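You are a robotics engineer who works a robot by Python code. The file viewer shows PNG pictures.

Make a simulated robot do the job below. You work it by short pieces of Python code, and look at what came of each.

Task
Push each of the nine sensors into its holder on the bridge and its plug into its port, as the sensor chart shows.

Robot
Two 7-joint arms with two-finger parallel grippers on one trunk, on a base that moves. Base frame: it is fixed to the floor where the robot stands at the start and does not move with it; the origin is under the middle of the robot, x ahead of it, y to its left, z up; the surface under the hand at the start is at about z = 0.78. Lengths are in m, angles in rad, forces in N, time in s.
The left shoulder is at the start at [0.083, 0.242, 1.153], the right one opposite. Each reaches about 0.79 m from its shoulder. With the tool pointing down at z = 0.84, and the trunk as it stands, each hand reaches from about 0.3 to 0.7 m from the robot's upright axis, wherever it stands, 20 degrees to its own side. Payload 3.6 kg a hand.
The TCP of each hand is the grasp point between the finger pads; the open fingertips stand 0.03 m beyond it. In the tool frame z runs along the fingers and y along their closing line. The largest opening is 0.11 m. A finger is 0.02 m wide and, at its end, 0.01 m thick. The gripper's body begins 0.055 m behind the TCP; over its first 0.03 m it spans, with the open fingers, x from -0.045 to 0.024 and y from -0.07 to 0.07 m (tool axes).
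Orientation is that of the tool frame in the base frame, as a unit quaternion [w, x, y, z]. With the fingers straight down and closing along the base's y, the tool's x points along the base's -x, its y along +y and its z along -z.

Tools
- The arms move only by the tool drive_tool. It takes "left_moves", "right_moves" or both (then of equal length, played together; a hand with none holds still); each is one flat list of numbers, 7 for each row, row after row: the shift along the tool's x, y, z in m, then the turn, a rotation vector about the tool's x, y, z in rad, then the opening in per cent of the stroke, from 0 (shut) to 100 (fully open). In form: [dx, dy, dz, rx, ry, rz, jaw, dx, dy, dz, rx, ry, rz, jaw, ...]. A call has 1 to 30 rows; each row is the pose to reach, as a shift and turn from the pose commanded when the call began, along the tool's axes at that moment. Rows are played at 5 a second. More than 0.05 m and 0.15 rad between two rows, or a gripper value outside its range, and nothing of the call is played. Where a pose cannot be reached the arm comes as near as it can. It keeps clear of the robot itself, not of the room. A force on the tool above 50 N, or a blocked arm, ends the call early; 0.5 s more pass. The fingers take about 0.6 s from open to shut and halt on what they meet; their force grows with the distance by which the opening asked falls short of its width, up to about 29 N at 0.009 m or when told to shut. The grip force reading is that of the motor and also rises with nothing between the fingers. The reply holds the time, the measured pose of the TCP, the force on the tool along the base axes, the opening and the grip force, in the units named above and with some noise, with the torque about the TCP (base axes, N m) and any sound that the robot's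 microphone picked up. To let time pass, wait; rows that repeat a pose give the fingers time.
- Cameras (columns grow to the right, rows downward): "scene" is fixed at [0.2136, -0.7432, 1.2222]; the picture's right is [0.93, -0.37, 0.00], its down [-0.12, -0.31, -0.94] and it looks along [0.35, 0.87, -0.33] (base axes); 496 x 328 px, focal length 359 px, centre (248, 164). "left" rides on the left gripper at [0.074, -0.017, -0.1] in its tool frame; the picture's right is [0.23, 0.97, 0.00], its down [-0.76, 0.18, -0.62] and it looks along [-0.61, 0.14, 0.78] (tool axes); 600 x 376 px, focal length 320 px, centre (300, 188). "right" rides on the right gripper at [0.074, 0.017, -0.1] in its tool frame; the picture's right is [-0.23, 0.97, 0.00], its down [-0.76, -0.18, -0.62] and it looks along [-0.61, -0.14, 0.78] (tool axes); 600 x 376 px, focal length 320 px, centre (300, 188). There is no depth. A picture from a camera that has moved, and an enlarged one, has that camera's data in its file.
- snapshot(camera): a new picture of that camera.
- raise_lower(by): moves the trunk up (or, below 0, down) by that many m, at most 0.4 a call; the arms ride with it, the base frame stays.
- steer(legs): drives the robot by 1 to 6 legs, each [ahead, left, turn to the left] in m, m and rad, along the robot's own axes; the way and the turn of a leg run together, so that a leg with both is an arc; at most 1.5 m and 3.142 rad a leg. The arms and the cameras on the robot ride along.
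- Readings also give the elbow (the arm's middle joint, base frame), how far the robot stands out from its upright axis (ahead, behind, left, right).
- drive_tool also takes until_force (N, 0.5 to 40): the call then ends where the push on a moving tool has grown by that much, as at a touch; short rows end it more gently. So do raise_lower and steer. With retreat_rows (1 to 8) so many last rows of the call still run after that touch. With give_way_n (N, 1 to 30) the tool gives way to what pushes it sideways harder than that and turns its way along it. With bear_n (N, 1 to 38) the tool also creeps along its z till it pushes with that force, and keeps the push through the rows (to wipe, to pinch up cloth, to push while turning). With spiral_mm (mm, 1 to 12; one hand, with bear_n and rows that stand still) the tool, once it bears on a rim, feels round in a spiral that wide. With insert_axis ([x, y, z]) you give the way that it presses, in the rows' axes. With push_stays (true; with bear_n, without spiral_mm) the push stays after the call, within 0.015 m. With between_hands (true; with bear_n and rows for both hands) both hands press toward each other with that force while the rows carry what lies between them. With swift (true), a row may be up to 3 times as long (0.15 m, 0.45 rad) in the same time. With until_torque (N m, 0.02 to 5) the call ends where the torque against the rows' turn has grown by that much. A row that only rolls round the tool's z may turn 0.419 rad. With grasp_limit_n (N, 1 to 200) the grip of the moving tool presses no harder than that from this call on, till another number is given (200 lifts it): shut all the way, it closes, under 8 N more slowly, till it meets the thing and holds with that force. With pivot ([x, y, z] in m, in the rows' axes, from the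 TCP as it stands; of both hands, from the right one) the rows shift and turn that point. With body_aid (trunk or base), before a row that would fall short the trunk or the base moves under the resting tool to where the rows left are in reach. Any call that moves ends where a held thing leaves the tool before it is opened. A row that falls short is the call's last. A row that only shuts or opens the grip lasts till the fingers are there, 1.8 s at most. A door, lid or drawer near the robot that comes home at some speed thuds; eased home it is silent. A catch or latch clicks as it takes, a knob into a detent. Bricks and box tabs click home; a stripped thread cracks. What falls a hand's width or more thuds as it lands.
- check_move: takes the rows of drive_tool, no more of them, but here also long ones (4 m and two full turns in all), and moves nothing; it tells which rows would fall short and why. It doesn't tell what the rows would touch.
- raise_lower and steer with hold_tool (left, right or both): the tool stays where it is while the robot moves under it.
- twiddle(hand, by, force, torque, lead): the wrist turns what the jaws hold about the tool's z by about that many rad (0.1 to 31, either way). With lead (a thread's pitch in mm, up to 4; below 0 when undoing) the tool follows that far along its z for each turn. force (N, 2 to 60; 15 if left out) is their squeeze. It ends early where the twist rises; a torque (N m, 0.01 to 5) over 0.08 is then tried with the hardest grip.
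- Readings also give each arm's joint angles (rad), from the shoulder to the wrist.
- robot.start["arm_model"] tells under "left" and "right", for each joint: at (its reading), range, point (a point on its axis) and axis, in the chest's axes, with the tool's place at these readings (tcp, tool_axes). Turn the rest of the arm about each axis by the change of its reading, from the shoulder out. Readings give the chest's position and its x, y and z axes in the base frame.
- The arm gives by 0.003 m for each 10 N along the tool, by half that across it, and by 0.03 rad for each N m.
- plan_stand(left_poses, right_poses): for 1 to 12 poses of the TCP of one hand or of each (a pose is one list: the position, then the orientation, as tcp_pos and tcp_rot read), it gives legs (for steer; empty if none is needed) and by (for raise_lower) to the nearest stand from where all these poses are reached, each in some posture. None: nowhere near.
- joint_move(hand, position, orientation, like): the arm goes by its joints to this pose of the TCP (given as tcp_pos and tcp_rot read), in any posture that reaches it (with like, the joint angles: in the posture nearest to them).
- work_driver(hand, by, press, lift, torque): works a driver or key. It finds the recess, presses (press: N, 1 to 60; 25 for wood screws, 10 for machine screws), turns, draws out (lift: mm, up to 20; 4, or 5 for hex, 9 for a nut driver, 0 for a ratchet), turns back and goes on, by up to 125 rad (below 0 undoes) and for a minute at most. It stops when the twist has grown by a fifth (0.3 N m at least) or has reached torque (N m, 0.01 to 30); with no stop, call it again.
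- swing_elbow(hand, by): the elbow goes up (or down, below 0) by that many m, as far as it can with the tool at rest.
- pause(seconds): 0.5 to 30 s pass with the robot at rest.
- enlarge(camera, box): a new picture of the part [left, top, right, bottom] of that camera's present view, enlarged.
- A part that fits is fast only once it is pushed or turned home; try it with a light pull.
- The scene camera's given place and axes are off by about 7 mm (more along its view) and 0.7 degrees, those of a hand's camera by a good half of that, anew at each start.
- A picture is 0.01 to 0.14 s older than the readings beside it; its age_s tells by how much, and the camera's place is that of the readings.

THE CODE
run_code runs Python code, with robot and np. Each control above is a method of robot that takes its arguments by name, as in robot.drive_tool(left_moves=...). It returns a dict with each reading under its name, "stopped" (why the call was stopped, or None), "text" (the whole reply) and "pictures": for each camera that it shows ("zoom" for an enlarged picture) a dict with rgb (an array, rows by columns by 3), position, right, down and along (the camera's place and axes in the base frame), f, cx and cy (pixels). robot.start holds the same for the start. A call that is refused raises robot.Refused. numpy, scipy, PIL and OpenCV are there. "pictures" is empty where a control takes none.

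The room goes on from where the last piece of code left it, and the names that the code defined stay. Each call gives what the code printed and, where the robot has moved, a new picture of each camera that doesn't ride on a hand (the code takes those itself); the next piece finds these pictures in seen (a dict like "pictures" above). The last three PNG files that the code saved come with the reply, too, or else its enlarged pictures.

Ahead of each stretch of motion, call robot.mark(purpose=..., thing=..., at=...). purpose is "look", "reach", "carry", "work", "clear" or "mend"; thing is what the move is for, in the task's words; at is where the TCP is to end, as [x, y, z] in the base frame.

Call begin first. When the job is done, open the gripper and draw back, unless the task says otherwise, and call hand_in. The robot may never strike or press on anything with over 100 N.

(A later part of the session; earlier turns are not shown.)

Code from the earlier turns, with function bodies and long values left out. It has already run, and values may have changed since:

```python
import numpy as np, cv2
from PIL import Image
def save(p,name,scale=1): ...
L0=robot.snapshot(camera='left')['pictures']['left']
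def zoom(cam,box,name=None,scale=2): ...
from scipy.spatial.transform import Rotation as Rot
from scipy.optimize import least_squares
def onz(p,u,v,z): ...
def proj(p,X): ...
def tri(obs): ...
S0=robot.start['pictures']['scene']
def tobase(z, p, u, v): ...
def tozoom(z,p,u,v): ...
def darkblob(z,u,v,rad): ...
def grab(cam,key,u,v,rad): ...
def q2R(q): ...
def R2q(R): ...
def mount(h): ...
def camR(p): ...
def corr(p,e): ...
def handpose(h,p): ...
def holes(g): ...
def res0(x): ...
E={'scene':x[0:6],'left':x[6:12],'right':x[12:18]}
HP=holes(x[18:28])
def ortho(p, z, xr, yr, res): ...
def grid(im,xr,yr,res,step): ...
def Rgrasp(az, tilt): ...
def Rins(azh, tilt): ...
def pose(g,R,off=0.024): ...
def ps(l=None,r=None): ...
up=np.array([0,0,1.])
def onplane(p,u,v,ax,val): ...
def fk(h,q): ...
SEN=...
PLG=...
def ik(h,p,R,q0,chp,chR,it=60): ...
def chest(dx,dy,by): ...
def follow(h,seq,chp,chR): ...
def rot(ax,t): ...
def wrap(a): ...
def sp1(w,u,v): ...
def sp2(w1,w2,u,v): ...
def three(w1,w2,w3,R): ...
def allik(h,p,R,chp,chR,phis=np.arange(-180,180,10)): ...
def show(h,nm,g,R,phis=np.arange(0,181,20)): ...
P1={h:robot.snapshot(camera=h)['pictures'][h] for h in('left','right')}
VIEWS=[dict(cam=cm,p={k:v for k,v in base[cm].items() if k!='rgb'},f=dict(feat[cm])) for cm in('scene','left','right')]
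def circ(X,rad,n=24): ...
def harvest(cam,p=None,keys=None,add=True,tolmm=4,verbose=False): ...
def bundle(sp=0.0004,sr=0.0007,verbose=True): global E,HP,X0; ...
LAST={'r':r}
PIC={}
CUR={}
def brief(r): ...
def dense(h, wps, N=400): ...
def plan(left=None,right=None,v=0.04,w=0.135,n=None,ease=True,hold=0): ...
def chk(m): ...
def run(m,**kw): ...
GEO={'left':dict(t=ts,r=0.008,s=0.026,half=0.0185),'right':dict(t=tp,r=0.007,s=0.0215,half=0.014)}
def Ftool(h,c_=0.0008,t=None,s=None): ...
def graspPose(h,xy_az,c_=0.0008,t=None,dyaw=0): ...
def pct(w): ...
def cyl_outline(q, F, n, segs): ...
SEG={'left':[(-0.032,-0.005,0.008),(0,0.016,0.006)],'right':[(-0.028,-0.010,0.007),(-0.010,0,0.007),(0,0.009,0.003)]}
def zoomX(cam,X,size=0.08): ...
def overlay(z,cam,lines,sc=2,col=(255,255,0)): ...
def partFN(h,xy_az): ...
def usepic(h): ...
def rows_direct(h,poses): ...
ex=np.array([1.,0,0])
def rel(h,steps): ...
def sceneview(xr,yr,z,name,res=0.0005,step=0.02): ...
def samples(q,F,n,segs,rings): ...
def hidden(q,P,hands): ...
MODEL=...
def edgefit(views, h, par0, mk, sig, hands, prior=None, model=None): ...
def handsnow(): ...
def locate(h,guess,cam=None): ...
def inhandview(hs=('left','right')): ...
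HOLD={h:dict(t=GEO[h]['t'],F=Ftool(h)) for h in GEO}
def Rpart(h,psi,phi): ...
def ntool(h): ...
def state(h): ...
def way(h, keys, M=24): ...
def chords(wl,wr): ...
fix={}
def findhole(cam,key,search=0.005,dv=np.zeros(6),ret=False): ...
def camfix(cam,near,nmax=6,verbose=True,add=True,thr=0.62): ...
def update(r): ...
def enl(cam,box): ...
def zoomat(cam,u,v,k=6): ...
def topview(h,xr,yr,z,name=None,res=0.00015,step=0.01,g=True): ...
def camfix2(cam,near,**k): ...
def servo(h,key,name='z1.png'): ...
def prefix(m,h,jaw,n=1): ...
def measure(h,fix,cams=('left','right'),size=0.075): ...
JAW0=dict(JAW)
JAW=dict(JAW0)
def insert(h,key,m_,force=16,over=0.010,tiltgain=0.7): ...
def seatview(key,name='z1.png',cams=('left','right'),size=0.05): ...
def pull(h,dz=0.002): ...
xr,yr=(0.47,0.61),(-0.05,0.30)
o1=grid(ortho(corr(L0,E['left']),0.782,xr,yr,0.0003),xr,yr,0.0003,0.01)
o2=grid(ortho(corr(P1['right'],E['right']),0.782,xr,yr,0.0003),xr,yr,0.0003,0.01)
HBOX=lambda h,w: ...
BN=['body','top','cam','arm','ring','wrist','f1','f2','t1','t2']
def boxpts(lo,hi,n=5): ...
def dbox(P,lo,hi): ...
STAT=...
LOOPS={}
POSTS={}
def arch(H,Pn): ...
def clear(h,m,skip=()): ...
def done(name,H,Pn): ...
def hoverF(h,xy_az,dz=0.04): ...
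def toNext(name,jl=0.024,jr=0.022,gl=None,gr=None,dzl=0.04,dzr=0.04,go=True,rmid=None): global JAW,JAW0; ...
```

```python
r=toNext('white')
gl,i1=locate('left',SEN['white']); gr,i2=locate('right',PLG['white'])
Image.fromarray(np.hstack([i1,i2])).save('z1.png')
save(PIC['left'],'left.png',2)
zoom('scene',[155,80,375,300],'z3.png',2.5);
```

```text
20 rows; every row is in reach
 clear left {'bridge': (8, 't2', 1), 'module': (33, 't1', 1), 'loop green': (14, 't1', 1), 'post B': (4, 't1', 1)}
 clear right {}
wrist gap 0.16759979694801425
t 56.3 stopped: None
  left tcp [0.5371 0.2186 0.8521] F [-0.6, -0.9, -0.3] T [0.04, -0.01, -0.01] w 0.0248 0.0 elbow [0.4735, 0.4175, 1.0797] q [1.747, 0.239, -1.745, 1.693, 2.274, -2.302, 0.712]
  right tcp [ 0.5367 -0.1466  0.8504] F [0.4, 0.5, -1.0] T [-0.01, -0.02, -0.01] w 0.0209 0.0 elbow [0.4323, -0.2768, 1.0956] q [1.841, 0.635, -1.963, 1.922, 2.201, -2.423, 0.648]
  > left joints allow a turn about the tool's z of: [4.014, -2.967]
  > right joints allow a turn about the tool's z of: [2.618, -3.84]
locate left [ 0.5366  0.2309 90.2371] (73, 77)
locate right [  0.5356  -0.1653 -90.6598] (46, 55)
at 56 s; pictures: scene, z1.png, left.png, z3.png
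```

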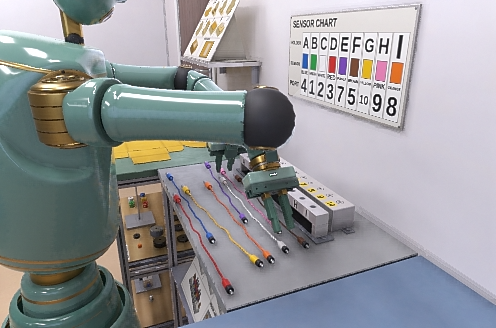

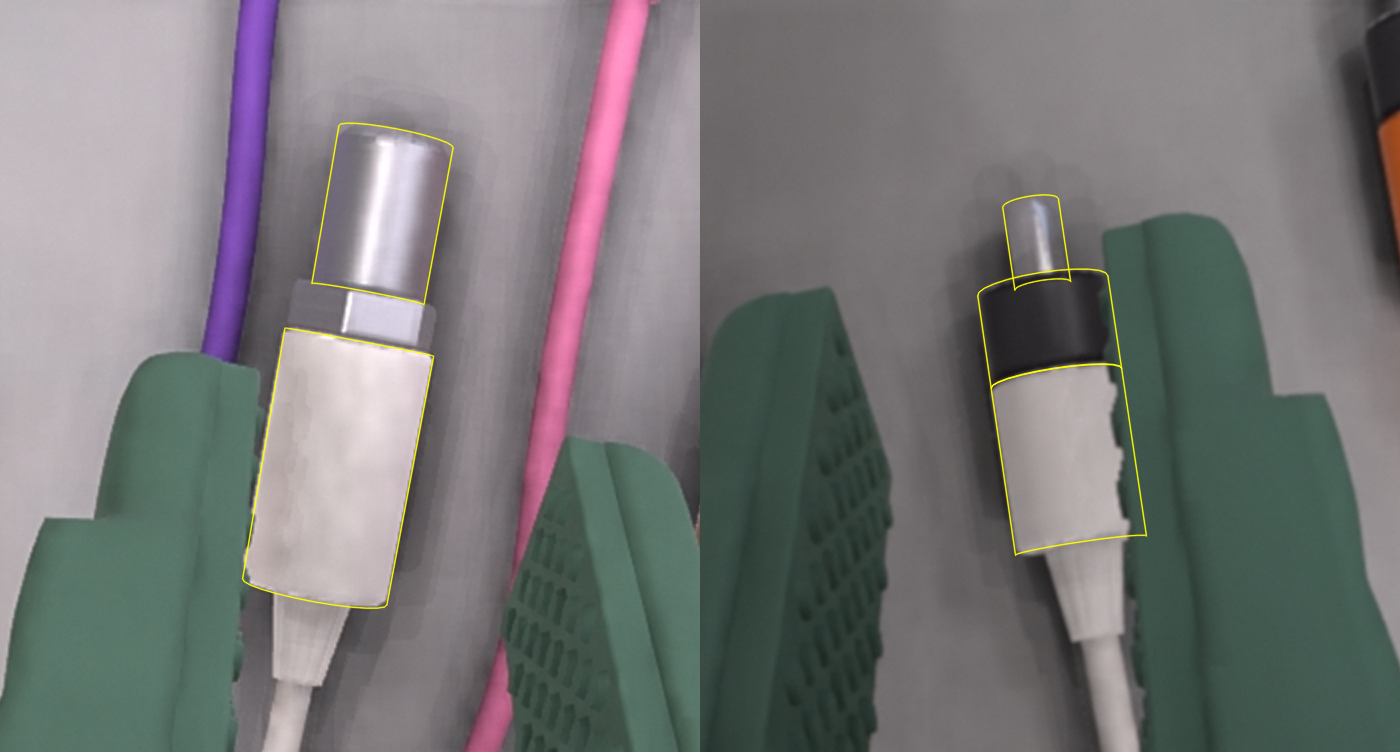

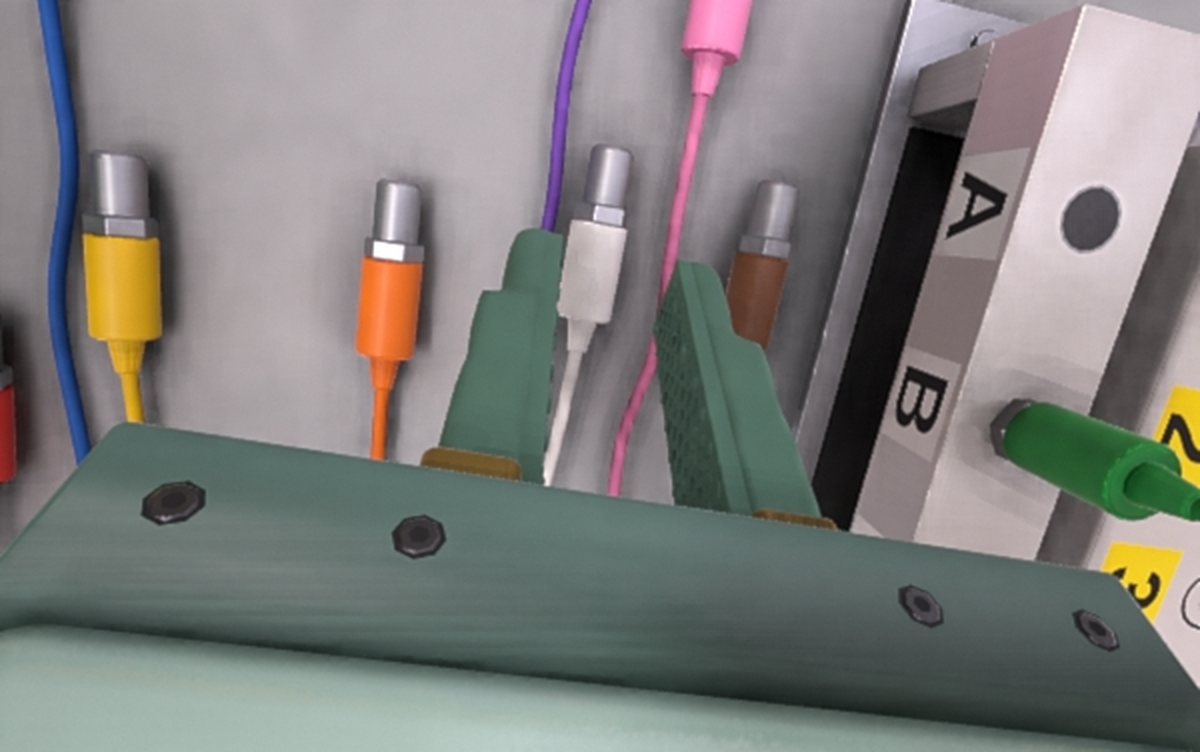

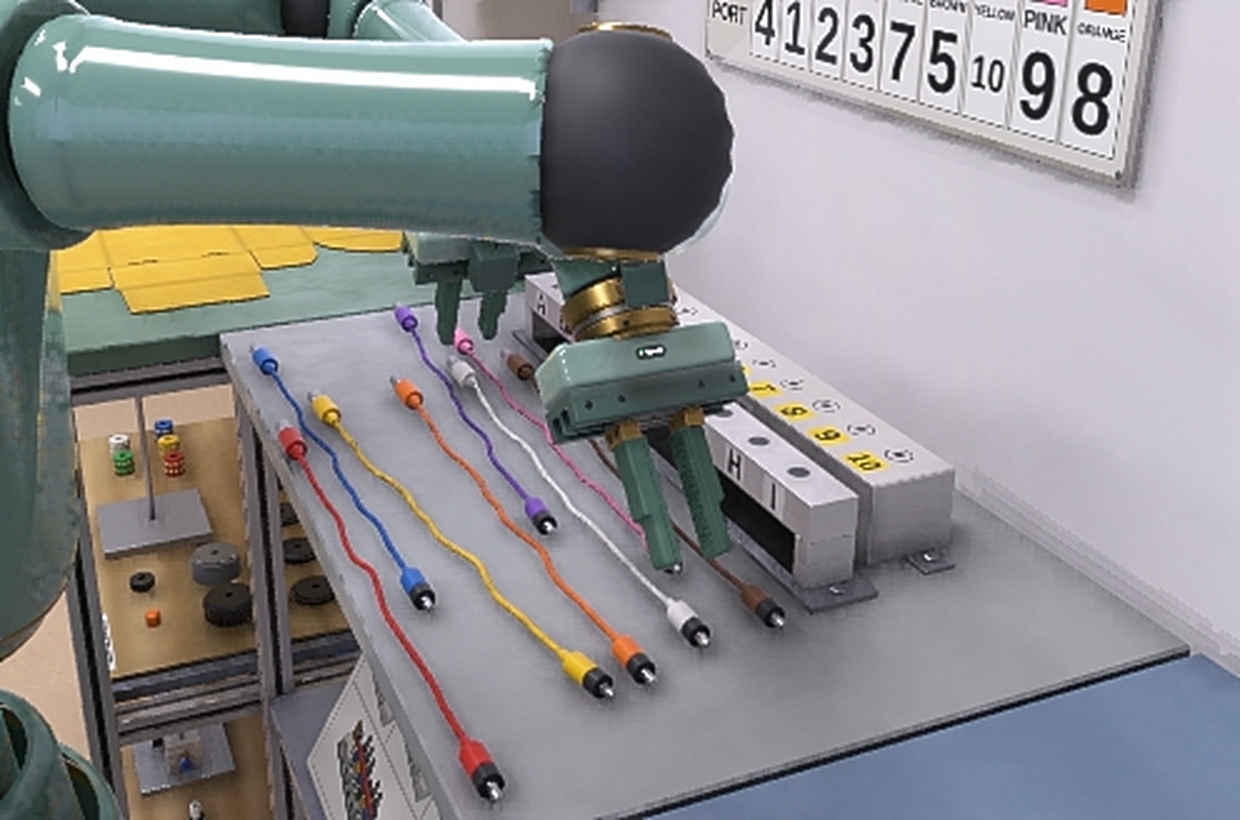

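```python
def descend(gl=None,gr=None,jl=None,jr=None,c_=0.0006,close=True,tl=None,tr=None,yl=0,yr=0):
    # straight down to the grasp; backs off if a finger bears on something, else shuts
    m={}; P_={}
    for h,g,j,t,dy in(('left',gl,jl,tl,yl),('right',gr,jr,tr,yr)):
        if g is not None: P_[h]=(*graspPose(h,g,c_,t,dy),JAW[h] if j is None else pct(j))
    H0=max(CUR[h][0][2]-P_[h][0][2] for h in P_)
    fr=(0.68,0.33,0.12,0.03,0) if H0>0.02 else (0.45,0.12,0)
    for h,(p,R,j) in P_.items():
        hh=CUR[h][0][2]-p[2]; m[h+'_moves']=rows_direct(h,[(p+up*hh*f_,R,j) for f_ in fr])
    r=run(m); bad=[h for h in P_ if r[h+'_ft_force'][2]>4.5]
    if bad:
        print('BEARS',bad); run({h+'_moves':rel(h,[((0,0,0.006),JAW[h])]) for h in bad}); return False
    if close: run({h+'_moves':rel(h,[((0,0,0),pct(2*GEO[h]['r']+0.001)),((0,0,0),0),((0,0,0),0)]) for h in P_})
    return True
THING='white'
robot.mark(purpose='reach',thing='white plug',at=[float(x) for x in graspPose('right',gr)[0]])
ok=descend(gr=(gr[0],gr[1],-90))
if ok:
    pl,Rl=CUR['left']; pr,Rr=CUR['right']; tgt,RL=graspPose('left',(0.537,gl[1]-0.105,90),0.0006)
    m=plan(left=[(0.15,pl+[0,-0.008,-0.003],Rl,JAW['left']),(1,tgt+up*0.019,RL,pct(0.020))],right=[(0.15,pr+[0,-0.008,0.003],Rr,0),(1,pr+[0.0005,-0.105,0.004],Rr,0)],v=0.022)
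    if 'every row' in chk(m):
        robot.mark(purpose='carry',thing='white lead out from between its neighbours',at=[float(x) for x in pr+[0,-0.105,0.004]])
        r=run(m); gl,i1=locate('left',(0.537,gl[1]-0.104,90)); inhandview(('right',)); Image.fromarray(i1).save('z2.png')
        topview('left',(0.49,0.59),(0.09,0.17),0.782,'z3.png',res=0.00012,step=0.005)
```

```text
t 57.6 stopped: None
  left tcp [0.5363 0.219  0.8508] F [-0.2, 0.5, 0.1] T [0.01, -0.01, -0.01] w 0.0248 0.1 elbow [0.4738, 0.4175, 1.0753] q [1.744, 0.241, -1.744, 1.691, 2.271, -2.3, 0.71]
  right tcp [ 0.536  -0.1461  0.8095] F [0.1, -2.6, 1.3] T [-0.09, -0.04, 0.01] w 0.021 0.4 elbow [0.4352, -0.2746, 1.0663] q [1.707, 0.627, -1.923, 1.861, 2.086, -2.388, 0.627]
  > right joints allow a turn about the tool's z of: [2.618, -3.84]
t 58.8 stopped: None
  left tcp [0.5363 0.219  0.8508] F [-0.4, -0.5, -0.1] T [-0.03, -0.03, 0.02] w 0.0248 0.1 elbow [0.4738, 0.4175, 1.0753] q [1.744, 0.241, -1.744, 1.691, 2.271, -2.3, 0.71]
  right tcp [ 0.5358 -0.1459  0.8099] F [0.6, -1.4, 2.1] T [-0.07, -0.05, -0.03] w 0.0124 28.9 elbow [0.4343, -0.27, 1.0682] q [1.71, 0.623, -1.927, 1.861, 2.087, -2.388, 0.632]
  > right joints allow a turn about the tool's z of: [2.618, -3.84]
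7 rows; every row is in reach
t 60.8 stopped: None
  left tcp [0.5374 0.1146 0.8315] F [-0.3, 0.1, 0.0] T [0.01, 0.04, -0.01] w 0.0209 0.1 elbow [0.4685, 0.3138, 1.0583] q [1.684, -0.098, -1.742, 1.325, 2.265, -2.288, 0.705]
  right tcp [ 0.5364 -0.2514  0.8123] F [0.2, -0.2, 0.1] T [0.03, -0.02, -0.01] w 0.0124 28.9 elbow [0.3711, -0.3434, 1.0596] q [1.653, 0.93, -1.841, 1.906, 1.859, -2.327, 0.333]
  > left joints allow a turn about the tool's z of: [4.014, -2.793]
  > right joints allow a turn about the tool's z of: [2.793, -3.491]
locate left [ 0.5357  0.1263 89.1353] (67, 71)
at 61 s; pictures: scene, z1.png, z2.png, z3.png
```

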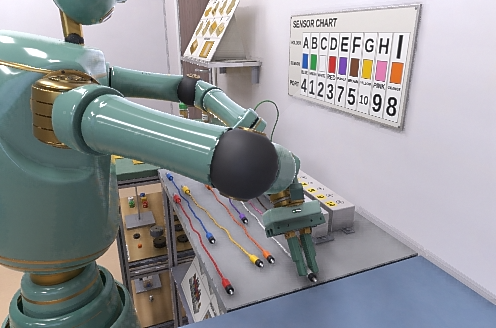

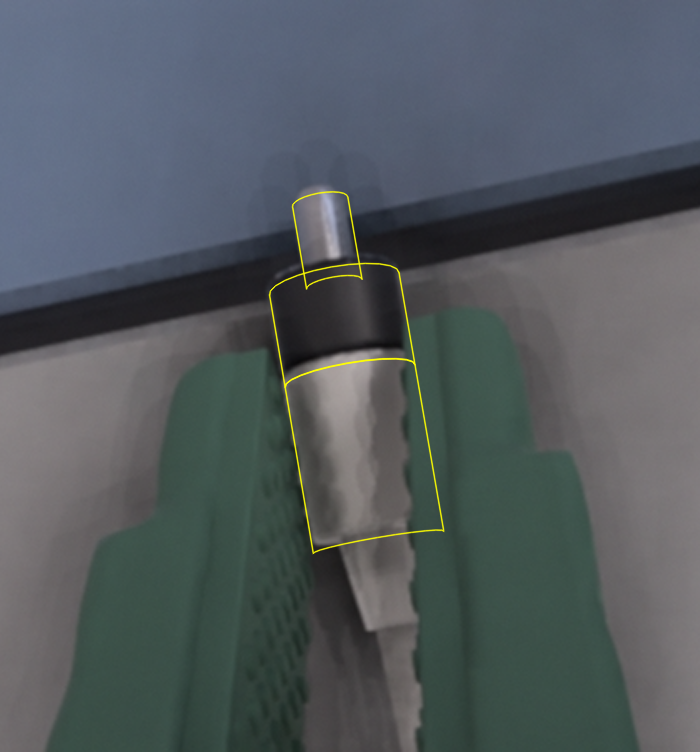

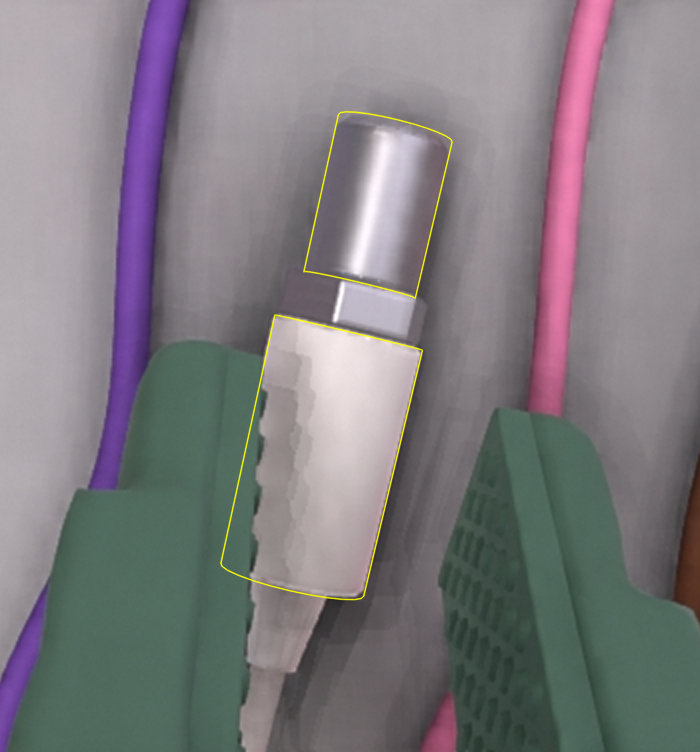

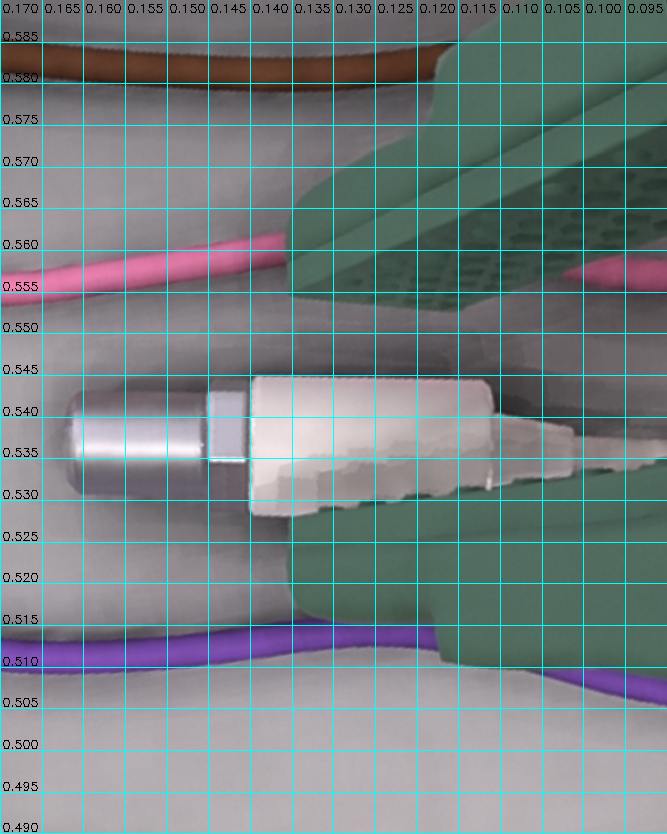

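```python
pL,RL=graspPose('left',(0.5365,gl[1],89.6),0.0006); jl=JAW['left']; j2=pct(0.0168)
robot.mark(purpose='reach',thing='white sensor',at=[float(x) for x in pL])
r=run(dict(left_moves=rows_direct('left',[(pL+up*0.011,RL,jl),(pL+up*0.0065,RL,jl),(pL+up*0.0055+ex*0.0005,RL,j2),(pL+up*0.004+ex*0.0007,RL,j2),(pL+up*0.001+ex*0.0007,RL,j2),(pL+ex*0.0007,RL,j2)])))
if r['left_ft_force'][2]>4.5: r=run(dict(left_moves=rel('left',[((0,0,0.006),j2)])))
else: r=run(dict(left_moves=rel('left',[((0,0,0),0),((0,0,0),0)])))
inhandview()
```

```text
t 62.2 stopped: None
  left tcp [0.5381 0.1146 0.8118] F [-0.2, -0.8, 0.4] T [0.0, -0.02, -0.04] w 0.0169 0.1 elbow [0.4673, 0.3104, 1.0401] q [1.621, -0.103, -1.726, 1.295, 2.21, -2.302, 0.684]
  right tcp [ 0.5363 -0.2513  0.8124] F [-0.2, -0.2, 0.2] T [0.02, -0.03, 0.0] w 0.0124 29.5 elbow [0.3711, -0.3434, 1.0596] q [1.655, 0.932, -1.841, 1.908, 1.862, -2.328, 0.335]
  > left joints allow a turn about the tool's z of: [4.014, -2.793]
t 63.0 stopped: None
  left tcp [0.5376 0.1148 0.8122] F [0.2, -0.3, 0.5] T [0.03, -0.01, -0.01] w 0.0146 29.2 elbow [0.4677, 0.3108, 1.0406] q [1.623, -0.101, -1.726, 1.299, 2.211, -2.302, 0.686]
  right tcp [ 0.5364 -0.2513  0.8123] F [0.1, 0.0, -0.5] T [0.02, 0.03, 0.0] w 0.0124 28.6 elbow [0.3711, -0.3434, 1.0596] q [1.655, 0.932, -1.841, 1.908, 1.862, -2.328, 0.335]
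  > left joints allow a turn about the tool's z of: [4.014, -2.793]
at 63 s; pictures: scene, z1.png
```

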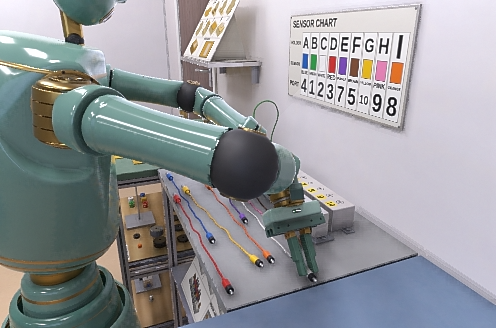

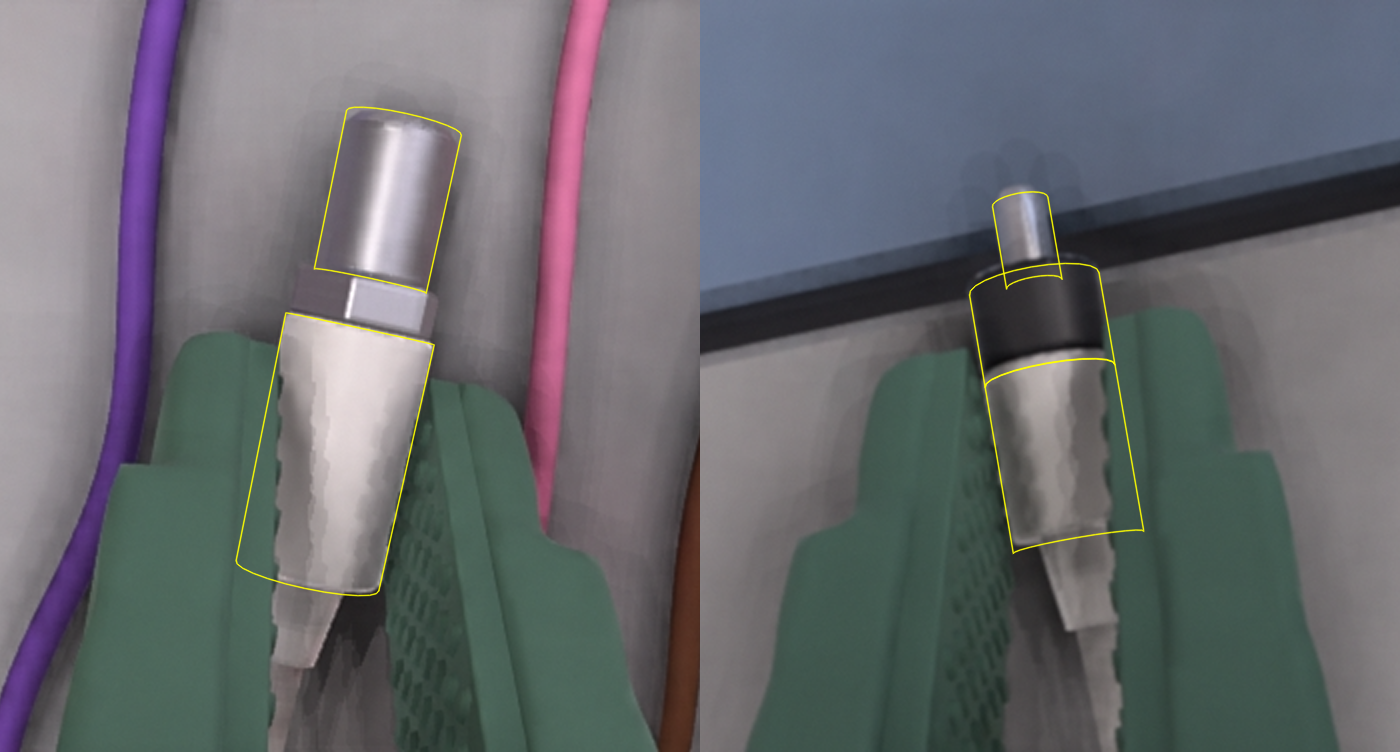

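```python
def handgap(m):
    P={}
    for h in('left','right'):
        p0,R0_=CUR[h]; P[h]=[(p0+R0_@rw[:3],R0_@Rot.from_rotvec(rw[3:6]).as_matrix()) for rw in np.array(m[h+'_moves']).reshape(-1,7)]
    A=np.vstack([boxpts(lo,hi,4) for lo,hi in HBOX('left',0.016)]); o=[]
    for (pa,Ra),(pb,Rb) in zip(P['left'],P['right']):
        Q=(pa+A@Ra.T-pb)@Rb; o.append(min(dbox(Q,lo,hi).min() for lo,hi in HBOX('right',0.016)))
    print(' hand gap mm',(np.array(o)*1000).astype(int))
def toPort(key,wait,psl=180,psr=-105,go=True,lmid=None,rmid=None,gap=0.0145):
    Fl,pl_,_=state('left'); Fr,pr_,_=state('right'); W=np.array(wait); T=HP[key]+[0,0,gap]
    ax=(Fl-Fr)/np.linalg.norm(Fl-Fr)
    Lm=np.array([(Fl[0]+W[0])/2,Fl[1]*0.5+W[1]*0.5,0.89]) if lmid is None else np.array(lmid)
    Rm=np.array([max((Fr[0]+T[0])/2,0.58),Lm[1]-0.29,0.90]) if rmid is None else np.array(rmid)
    R3=np.array([T[0]-0.008,min(max(T[1]-0.075,Rm[1]+0.3*(T[1]-Rm[1])),T[1]-0.02),0.885])
    wl=way('left',[(0.18,Fl-ax*0.004+up*0.03,pl_,12,0),(0.55,Lm,pl_+(psl-pl_)*0.42,62,0),(0.85,W,psl-4,90,0),(1,W,psl,90,0)])
    wr=way('right',[(0.18,Fr+ax*0.004+up*0.03,pr_,12,0),(0.55,Rm,(pr_*0.7+psr*0.3),62,0),(0.85,R3,psr,90,0),(0.95,T+[-0.001,-0.006,0.009],psr,90,0),(1,T,psr,90,0)])
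    chords(wl,wr); m=plan(left=wl,right=wr); t=chk(m); clear('left',m,('table',)); clear('right',m,('table',)); handgap(m)
    if go and 'every row' in t:
        robot.mark(purpose='carry',thing='%s plug to port %s'%(THING,key),at=[float(x) for x in wr[-1][1]]); return run(m)
toPort(2,(0.567,0.142,0.90),go=False)
```

```text
[[0.042 0.125 0.18  0.25  0.333 0.417 0.5   0.55  0.625 0.708 0.792 0.85  0.917 1.   ]
 [0.347 0.344 0.343 0.337 0.322 0.302 0.28  0.264 0.226 0.172 0.138 0.139 0.158 0.169]
 [0.35  0.349 0.347 0.343 0.333 0.317 0.297 0.286 0.267 0.244 0.227 0.223 0.223 0.223]
 [0.178 0.21  0.238 0.284 0.351 0.419 0.469 0.484 0.478 0.432 0.37  0.339 0.316 0.311]]
22 rows; every row is in reach
 clear left {'bridge': (35, 'body', 1)}
 clear right {'bridge': (30, 'cam', 22), 'module': (20, 't1', 22), 'wall': (30, 'body', 22), 'loop green': (26, 'body', 22), 'post 1': (26, 't1', 22)}
 hand gap mm [ 57 103 151 193 231 255 271 274 276 262 243 219 194 169 145 124 111  88  68  59  56  55]
at 63 s; pictures: scene
```

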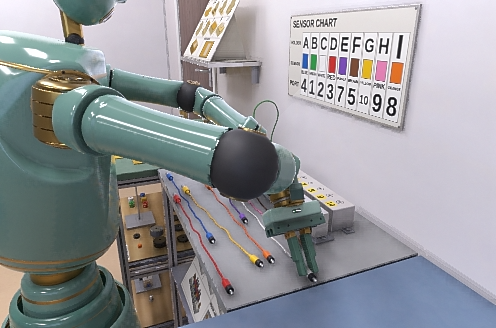

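```python
r=toPort(2,(0.567,0.142,0.90)); mr=servo('right',2)
Image.fromarray(np.vstack([PIC['left']['rgb'][::-1,::-1],PIC['right']['rgb'][::-1,::-1]])).resize((900,1128),Image.LANCZOS).save('z2.png')
zoom('scene',[185,70,375,230],'z3.png',2);
```

```text
[[0.042 0.125 0.18  0.25  0.333 0.417 0.5   0.55  0.625 0.708 0.792 0.85  0.917 1.   ]
 [0.347 0.344 0.343 0.337 0.322 0.302 0.28  0.264 0.226 0.172 0.138 0.139 0.158 0.169]
 [0.35  0.349 0.347 0.343 0.333 0.317 0.297 0.286 0.267 0.244 0.227 0.223 0.223 0.223]
 [0.178 0.21  0.238 0.284 0.351 0.419 0.469 0.484 0.478 0.432 0.37  0.339 0.316 0.311]]
22 rows; every row is in reach
 clear left {'bridge': (35, 'body', 1)}
 clear right {'bridge': (30, 'cam', 22), 'module': (20, 't1', 22), 'wall': (30, 'body', 22), 'loop green': (26, 'body', 22), 'post 1': (26, 't1', 22)}
 hand gap mm [ 57 103 151 193 231 255 271 274 276 262 243 219 194 169 145 124 111  88  68  59  56  55]
t 67.9 stopped: None
  left tcp [0.542  0.1438 0.929 ] F [-0.3, 0.7, -0.3] T [0.0, 0.01, 0.03] w 0.0146 28.9 elbow [0.3739, 0.3946, 0.8684] q [0.927, 0.164, -1.204, 2.224, 0.55, -2.412, 1.986]
  right tcp [0.706  0.2007 0.8844] F [0.4, 0.4, 0.1] T [0.01, -0.01, 0.01] w 0.0124 29.5 elbow [0.4625, -0.1431, 1.0002] q [1.457, 0.19, -1.262, 1.129, 1.871, -1.005, -0.319]
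  > left joints allow a turn about the tool's z of: [6.283, -1.745]
  > right joints allow a turn about the tool's z of: [3.84, -2.618]
camfix left world shift mm [ 0.38  0.25 -1.1 ] rot [-1.  -1.  -0.8] {2: 0.58, 1: 0.28, 3: 0.61, 'B': 0.74, 4: 0.62, 'A': 0.96, 'C': 0.95} res px 1.6
camfix right world shift mm [-0.51 -1.8   1.87] rot [ 2.4 -2.9 11.6] {2: 0.77, 1: 0.28, 3: 0.82, 'B': 0.71, 'A': 0.35} res px 0.59
measure right ['left', 'right'] dF(tool) mm [1.15 0.44 1.46] tilt deg [-5.77 -0.04] (36, 70) F [0.7109 0.2214 0.8507] n [-0.0411 -0.0992 -0.9942]
tip - hole mm [-2.22 -0.16  3.88] face - hole [-1.85  0.73 12.82] lean deg [-2.36 -5.69]
at 68 s; pictures: scene, z1.png, z2.png, z3.png
```

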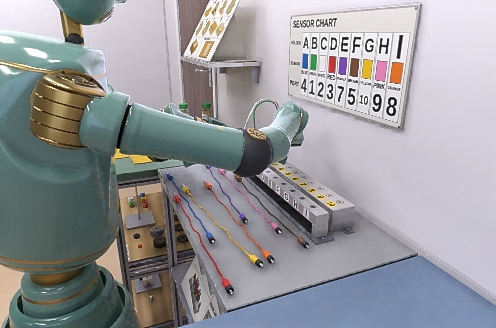

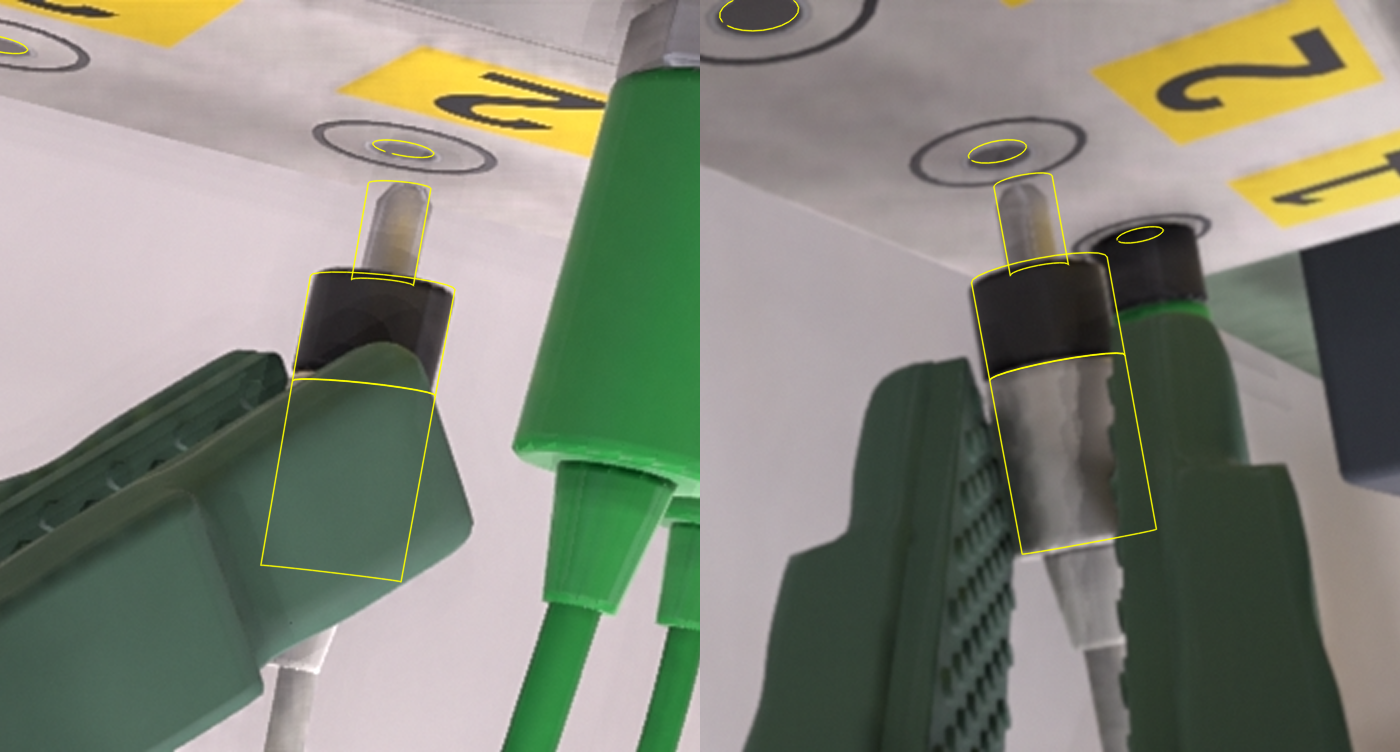

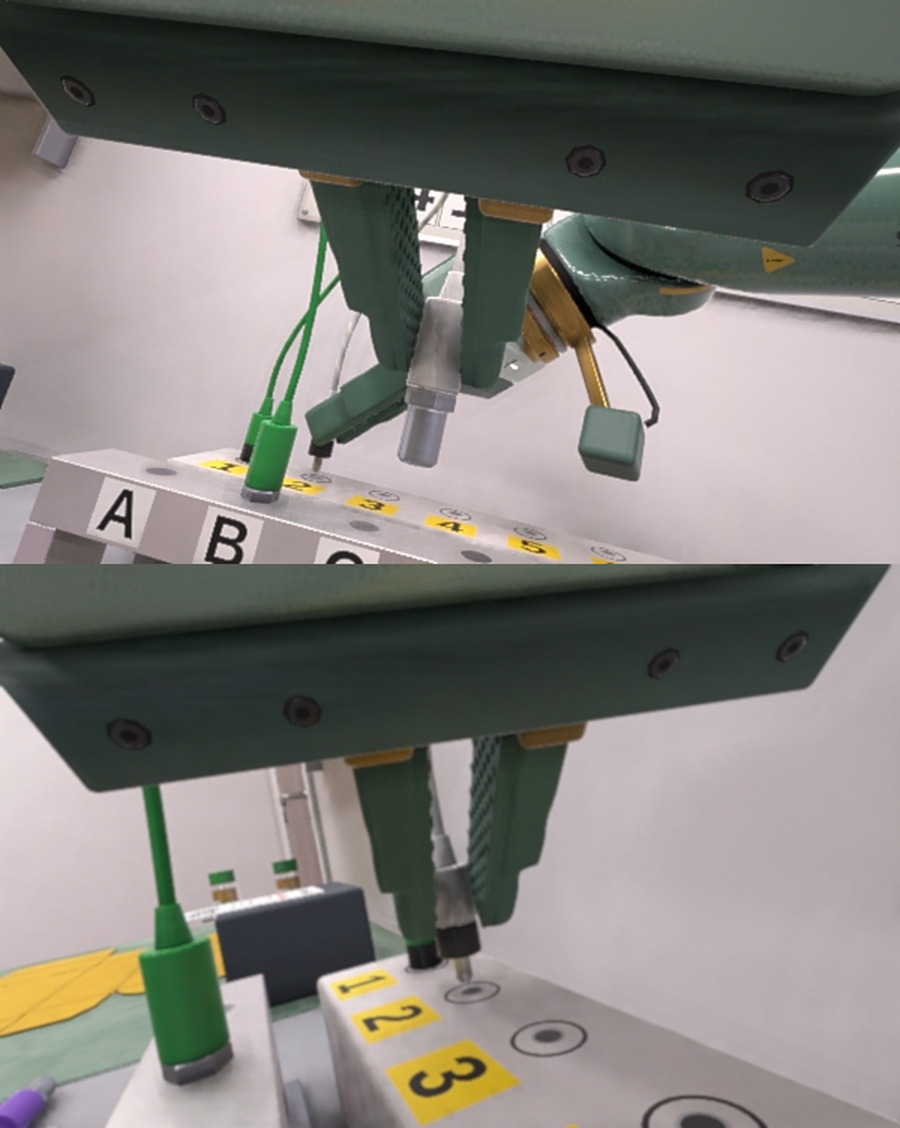

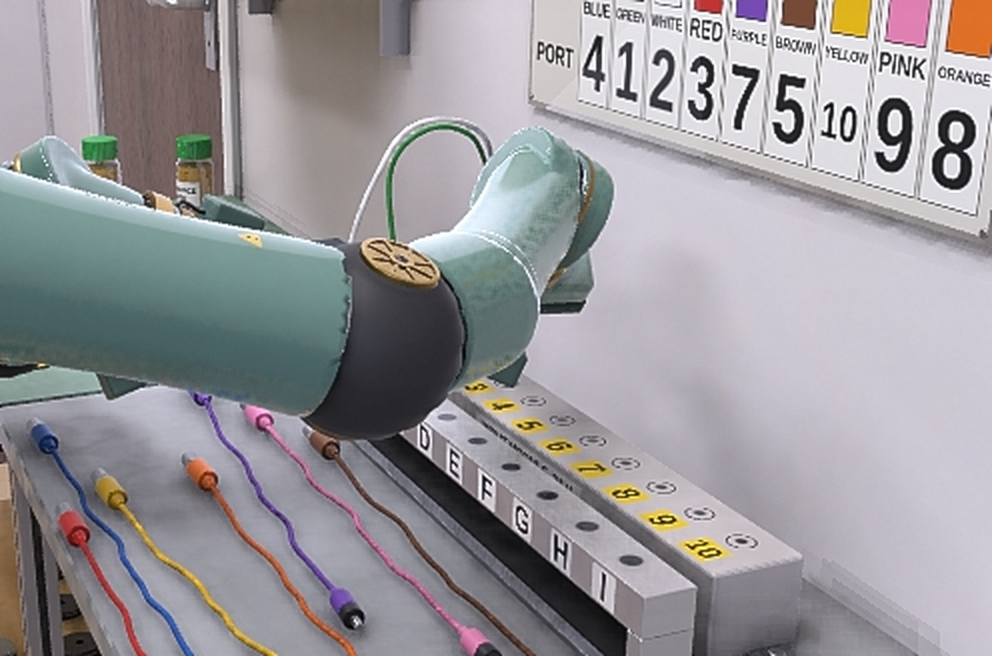

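```python
for v in VIEWS[7:]: print(v['cam'],list(v['f']),v['p']['position'])
VIEWS[:]=VIEWS[:10]
def camfix(cam,near,nmax=6,verbose=True,add=True,thr=0.5,skip=()):
    p=PIC[cam] if cam!='scene' else S0; q=corr(p,E[cam])
    ks=[k for k in sorted(HP,key=lambda k:np.linalg.norm(HP[k]-near)) if k not in POSTS and k not in skip][:nmax+4]; F={}; S={}
    for k in ks:
        C=circ(HP[k],0.009,8)
        if hidden(q,C,handsnow()).any(): continue
        occl=False
        for k2 in POSTS:
            a_=HP[k]-q['position']; b_=HP[k2]-q['position']; s_=(a_[:2]@b_[:2])/(a_[:2]@a_[:2])
            if 0<s_<1 and np.linalg.norm(b_[:2]-s_*a_[:2])<0.008+0.009*s_: occl=True
        if occl: continue
        o=findhole(cam,k,search=0.004)
        if o is not None:
            S[k]=round(o[1],2)
            if o[1]>(thr if not isinstance(k,str) else 0.8): F[k]=o[0]
        if len(F)>=nmax: break
    if not F:
        print('camfix',cam,'none',S); return np.zeros(6),F
    ks=list(F)
    def res(dv): return np.r_[((proj(corr(p,E[cam]+dv),np.array([HP[k] for k in ks]))-np.array([F[k] for k in ks]))/0.2).ravel(),dv/([0.0010]*3+[0.0015]*3)]
    s=least_squares(res,np.zeros(6),x_scale=1e-3,loss='soft_l1',f_scale=2); rs=np.abs(s.fun[:-6]*0.2).max()
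    if verbose: print('camfix',cam,'shift mm',(camR(p)@s.x[:3]*1000).round(2),'rot',(s.x[3:]*1000).round(1),S,'res px',rs.round(2))
    if add and rs<0.4 and len(F)>=3 and cam!='scene' and not any(np.allclose(v['p']['position'],p['position'],atol=0.004) for v in VIEWS): VIEWS.append(dict(cam=cam,p={k:v for k,v in p.items() if k!='rgb'},f=F))
    return s.x,F
MODELH={'left':dict(segs=MODEL['left']['segs']+[(-0.0365,-0.0335,0.0040),(-0.0415,-0.0385,0.0033)],rings=MODEL['left']['rings']),
        'right':dict(segs=MODEL['right']['segs']+[(0.0,0.0075,0.00285),(-0.0325,-0.0295,0.0039),(-0.0375,-0.0345,0.0032)],rings=MODEL['right']['rings'])}
def measure(h,fix,cams=('left','right'),size=0.075):
    o='left' if h=='right' else 'right'
    q0=corr(PIC[h],E[h]); q1=corr(PIC[h],E[h]+fix[h]); t,Rt=handpose(h,PIC[h]); dR=camR(q1)@camR(q0).T
    t=q1['position']+dR@(t-q0['position']); Rt=dR@Rt
    F0=HOLD[h]['F']; t0=HOLD[h]['t']
    def mk(p_): return t+Rt@(F0+p_[:3]), Rt@np.array([np.cos(t0+p_[3])*np.cos(p_[4]),np.sin(p_[4]),np.sin(t0+p_[3])*np.cos(p_[4])])
    F,n=mk(np.zeros(5)); views=[]; cs=[]
    for cm in cams:
        q=corr(PIC[cm],E[cm]); uv=proj(q,F)
        if not(0<uv[0]<600 and 0<uv[1]<376) or (F-q['position'])@q['along']<0: continue
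        z=zoomX(cm,F-n*0.008,size); views.append((z,corr(z,E[cm]+fix[cm]))); cs.append(cm)
    hands=[(t,Rt,LAST['r'][h+'_width']),(*handpose(o,PIC[o]),LAST['r'][o+'_width'])]
    best=None
    for dd in(0,0.0015,-0.0015):
        p0=np.r_[dd*np.array([-np.sin(t0),0,np.cos(t0)]),0,0]
        par,sc=edgefit(views,h,p0,mk,(1.2,0.7,0.4,0.25,0.2),hands,prior=np.array([0.002,0.001,0.002,0.012,0.002]),model=MODELH[h])
        if best is None or sc[0]>best[1][0]: best=(par,sc)
    par,sc=best
    F,n=mk(par); ims=[overlay(z,cm,cyl_outline(q,F,n,SEG[h])+[proj(q,np.array([F+n*0.02,F-n*0.05]))]+[proj(q,circ(X,0.003 if not isinstance(k,str) else 0.0064)) for k,X in HP.items() if np.linalg.norm(X-F)<0.06])[::-1,::-1][:,250:950] for (z,q),cm in zip(views,cs)]
    print('measure',h,cs,'dF(tool) mm',(par[:3]*1000).round(2),'tilt deg',np.degrees(par[3:]).round(2),sc)
    return dict(F=F,n=n,par=par,hand=(t,Rt),im=np.hstack(ims))
def servo(h,key,name='z1.png'):
    for cm in('left','right'): fix[cm],Fd=camfix(cm,HP[key])
    m_=measure(h,fix); Image.fromarray(m_['im']).save(name)
    tip=m_['F']+m_['n']*(0.009 if h=='right' else 0.016)
    print('tip - hole mm',((tip-HP[key])*1000).round(2),'lean deg',np.degrees(m_['n'][:2]).round(2)); return m_
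mr=servo('right',2)
```

```text
right ['H', 'I', 7] [ 0.4483 -0.0615  1.0429]
left [1, 2, 3] [0.4548 0.4046 0.9056]
right [1, 2, 'A'] [0.6093 0.0772 0.9315]
right [1, 2, 'A'] [0.6455 0.1296 0.8939]
right [2, 'A', 3, 'B'] [0.6451 0.1292 0.8768]
right [2, 'A', 3] [0.6455 0.1294 0.8778]
right [2, 'A', 3] [0.645  0.13   0.8821]
right [2, 'A', 3] [0.646  0.1291 0.8781]
right ['A', 3, 'B'] [0.6452 0.1285 0.8757]
left ['B', 'A', 'C', 3, 'D', 4] [0.4926 0.2466 0.8678]
right ['B', 'C', 2, 3, 'D', 4] [ 0.6222 -0.0641  0.9417]
right ['B', 'C', 2, 3, 'D', 4] [ 0.6219 -0.064   0.9421]
left [2, 3, 'B', 4, 'A', 'C'] [0.4203 0.1263 0.9045]
right [2, 3, 'B'] [0.6573 0.0854 0.8924]
camfix left shift mm [ 0.87 -0.04 -1.35] rot [-1.7  0.3 -0.8] {2: 0.58, 3: 0.61, 4: 0.62, 'A': 0.96, 'C': 0.95, 5: 0.62} res px 0.22
camfix right shift mm [ 0.11 -0.18  0.46] rot [-0.1  0.2 -0. ] {2: 0.77, 3: 0.82} res px 0.04
measure right ['left', 'right'] dF(tool) mm [ 1.34  0.24 -0.24] tilt deg [-0.7  -0.39] (68, 101)
tip - hole mm [-1.35  0.86  3.78] lean deg [-0.02 -0.99]
at 68 s; pictures: z1.png
```

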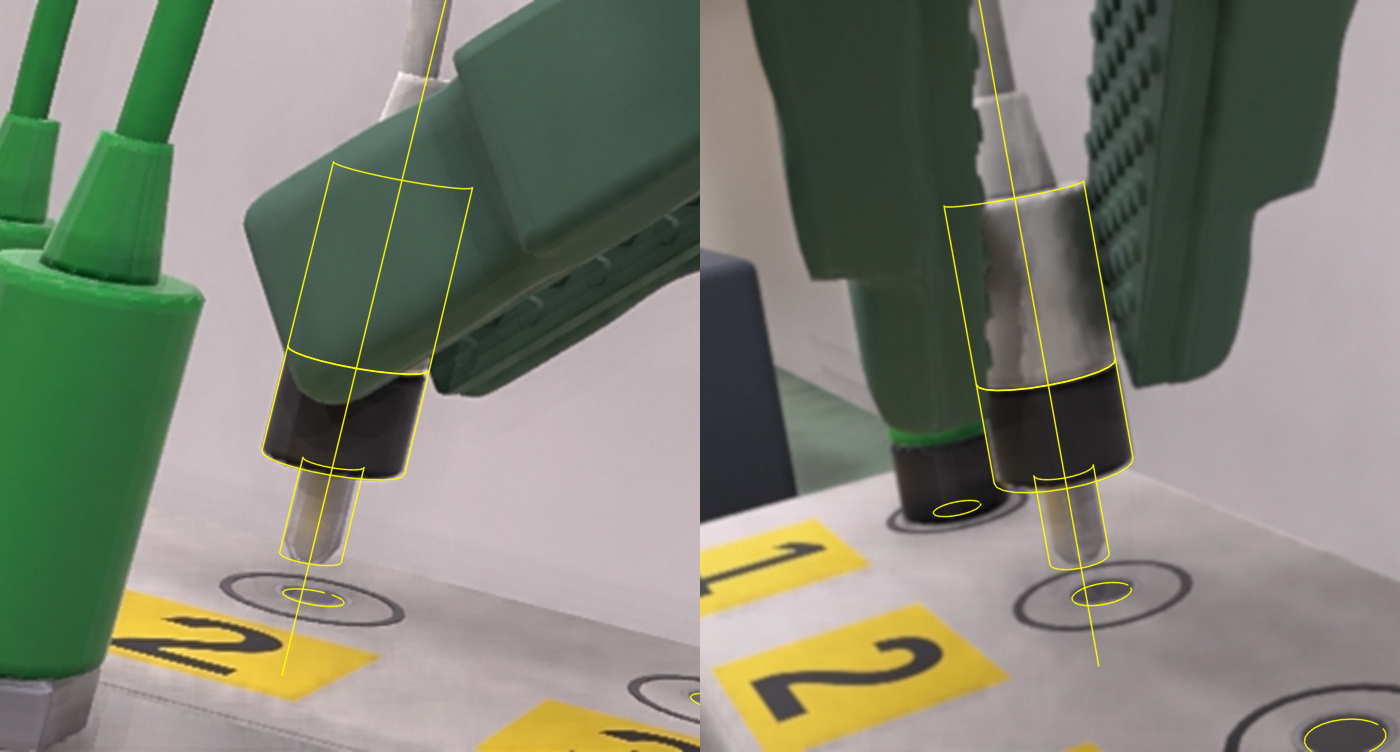

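```python
def home(h,key,m_,dz):
    r=insert(h,key,m_); snap='snap' in r['text']
    seatview(key,'z1.png')
    if snap and r['stopped']:
        r=pull(h,dz); seatview(key,'z2.png')
    return r
r=home('right',2,mr,0.003)
```

```text
t 70.3 stopped: None
  left tcp [0.542  0.1434 0.9302] F [0.0, -0.5, -0.8] T [0.0, 0.0, 0.0] w 0.0146 29.6 elbow [0.3742, 0.3908, 0.8674] q [0.927, 0.164, -1.203, 2.225, 0.552, -2.414, 1.986]
  right tcp [0.7062 0.1981 0.8716] F [0.3, 1.1, 15.6] T [0.27, -0.01, -0.02] w 0.0124 28.9 elbow [0.4578, -0.1473, 0.9891] q [1.41, 0.192, -1.236, 1.11, 1.871, -0.974, -0.393]
  > right joints allow a turn about the tool's z of: [3.84, -2.618]
  > heard: snap
went 12.7 of 12.8 mm
at 70 s; pictures: scene, z1.png
```

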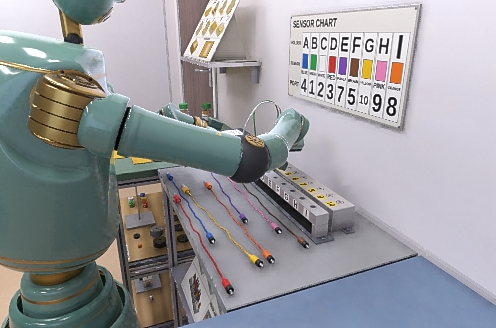

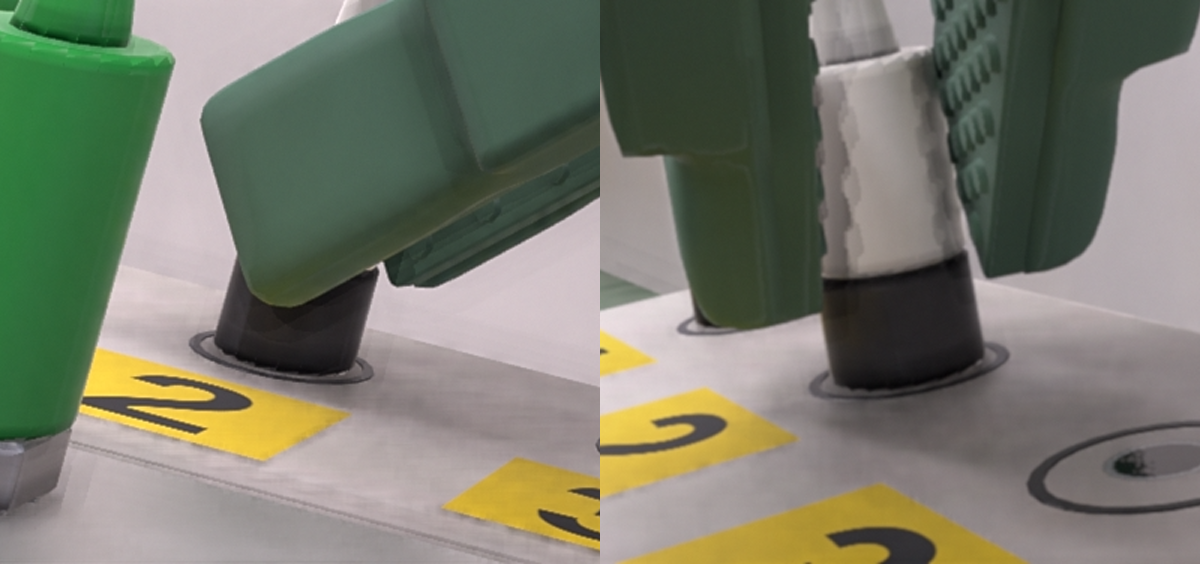

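```python
r=run({'right_moves':rel('right',[((0,0,z),0) for z in(0.007,0.011,0.0126,0.0126,0.0126)])}); seatview(2,'z2.png')
```

```text
t 71.5 stopped: None
  left tcp [0.5426 0.1439 0.9292] F [0.2, -0.7, 0.0] T [-0.02, 0.02, -0.04] w 0.0146 28.6 elbow [0.3742, 0.3908, 0.8674] q [0.927, 0.162, -1.201, 2.225, 0.552, -2.416, 1.984]
  right tcp [0.7073 0.198  0.8719] F [-0.7, 2.9, -8.0] T [-0.09, 0.07, 0.03] w 0.0124 28.7 elbow [0.4596, -0.1439, 0.9948] q [1.426, 0.188, -1.246, 1.112, 1.869, -0.995, -0.363]
  > right joints allow a turn about the tool's z of: [3.84, -2.618]
at 72 s; pictures: scene, z2.png
```

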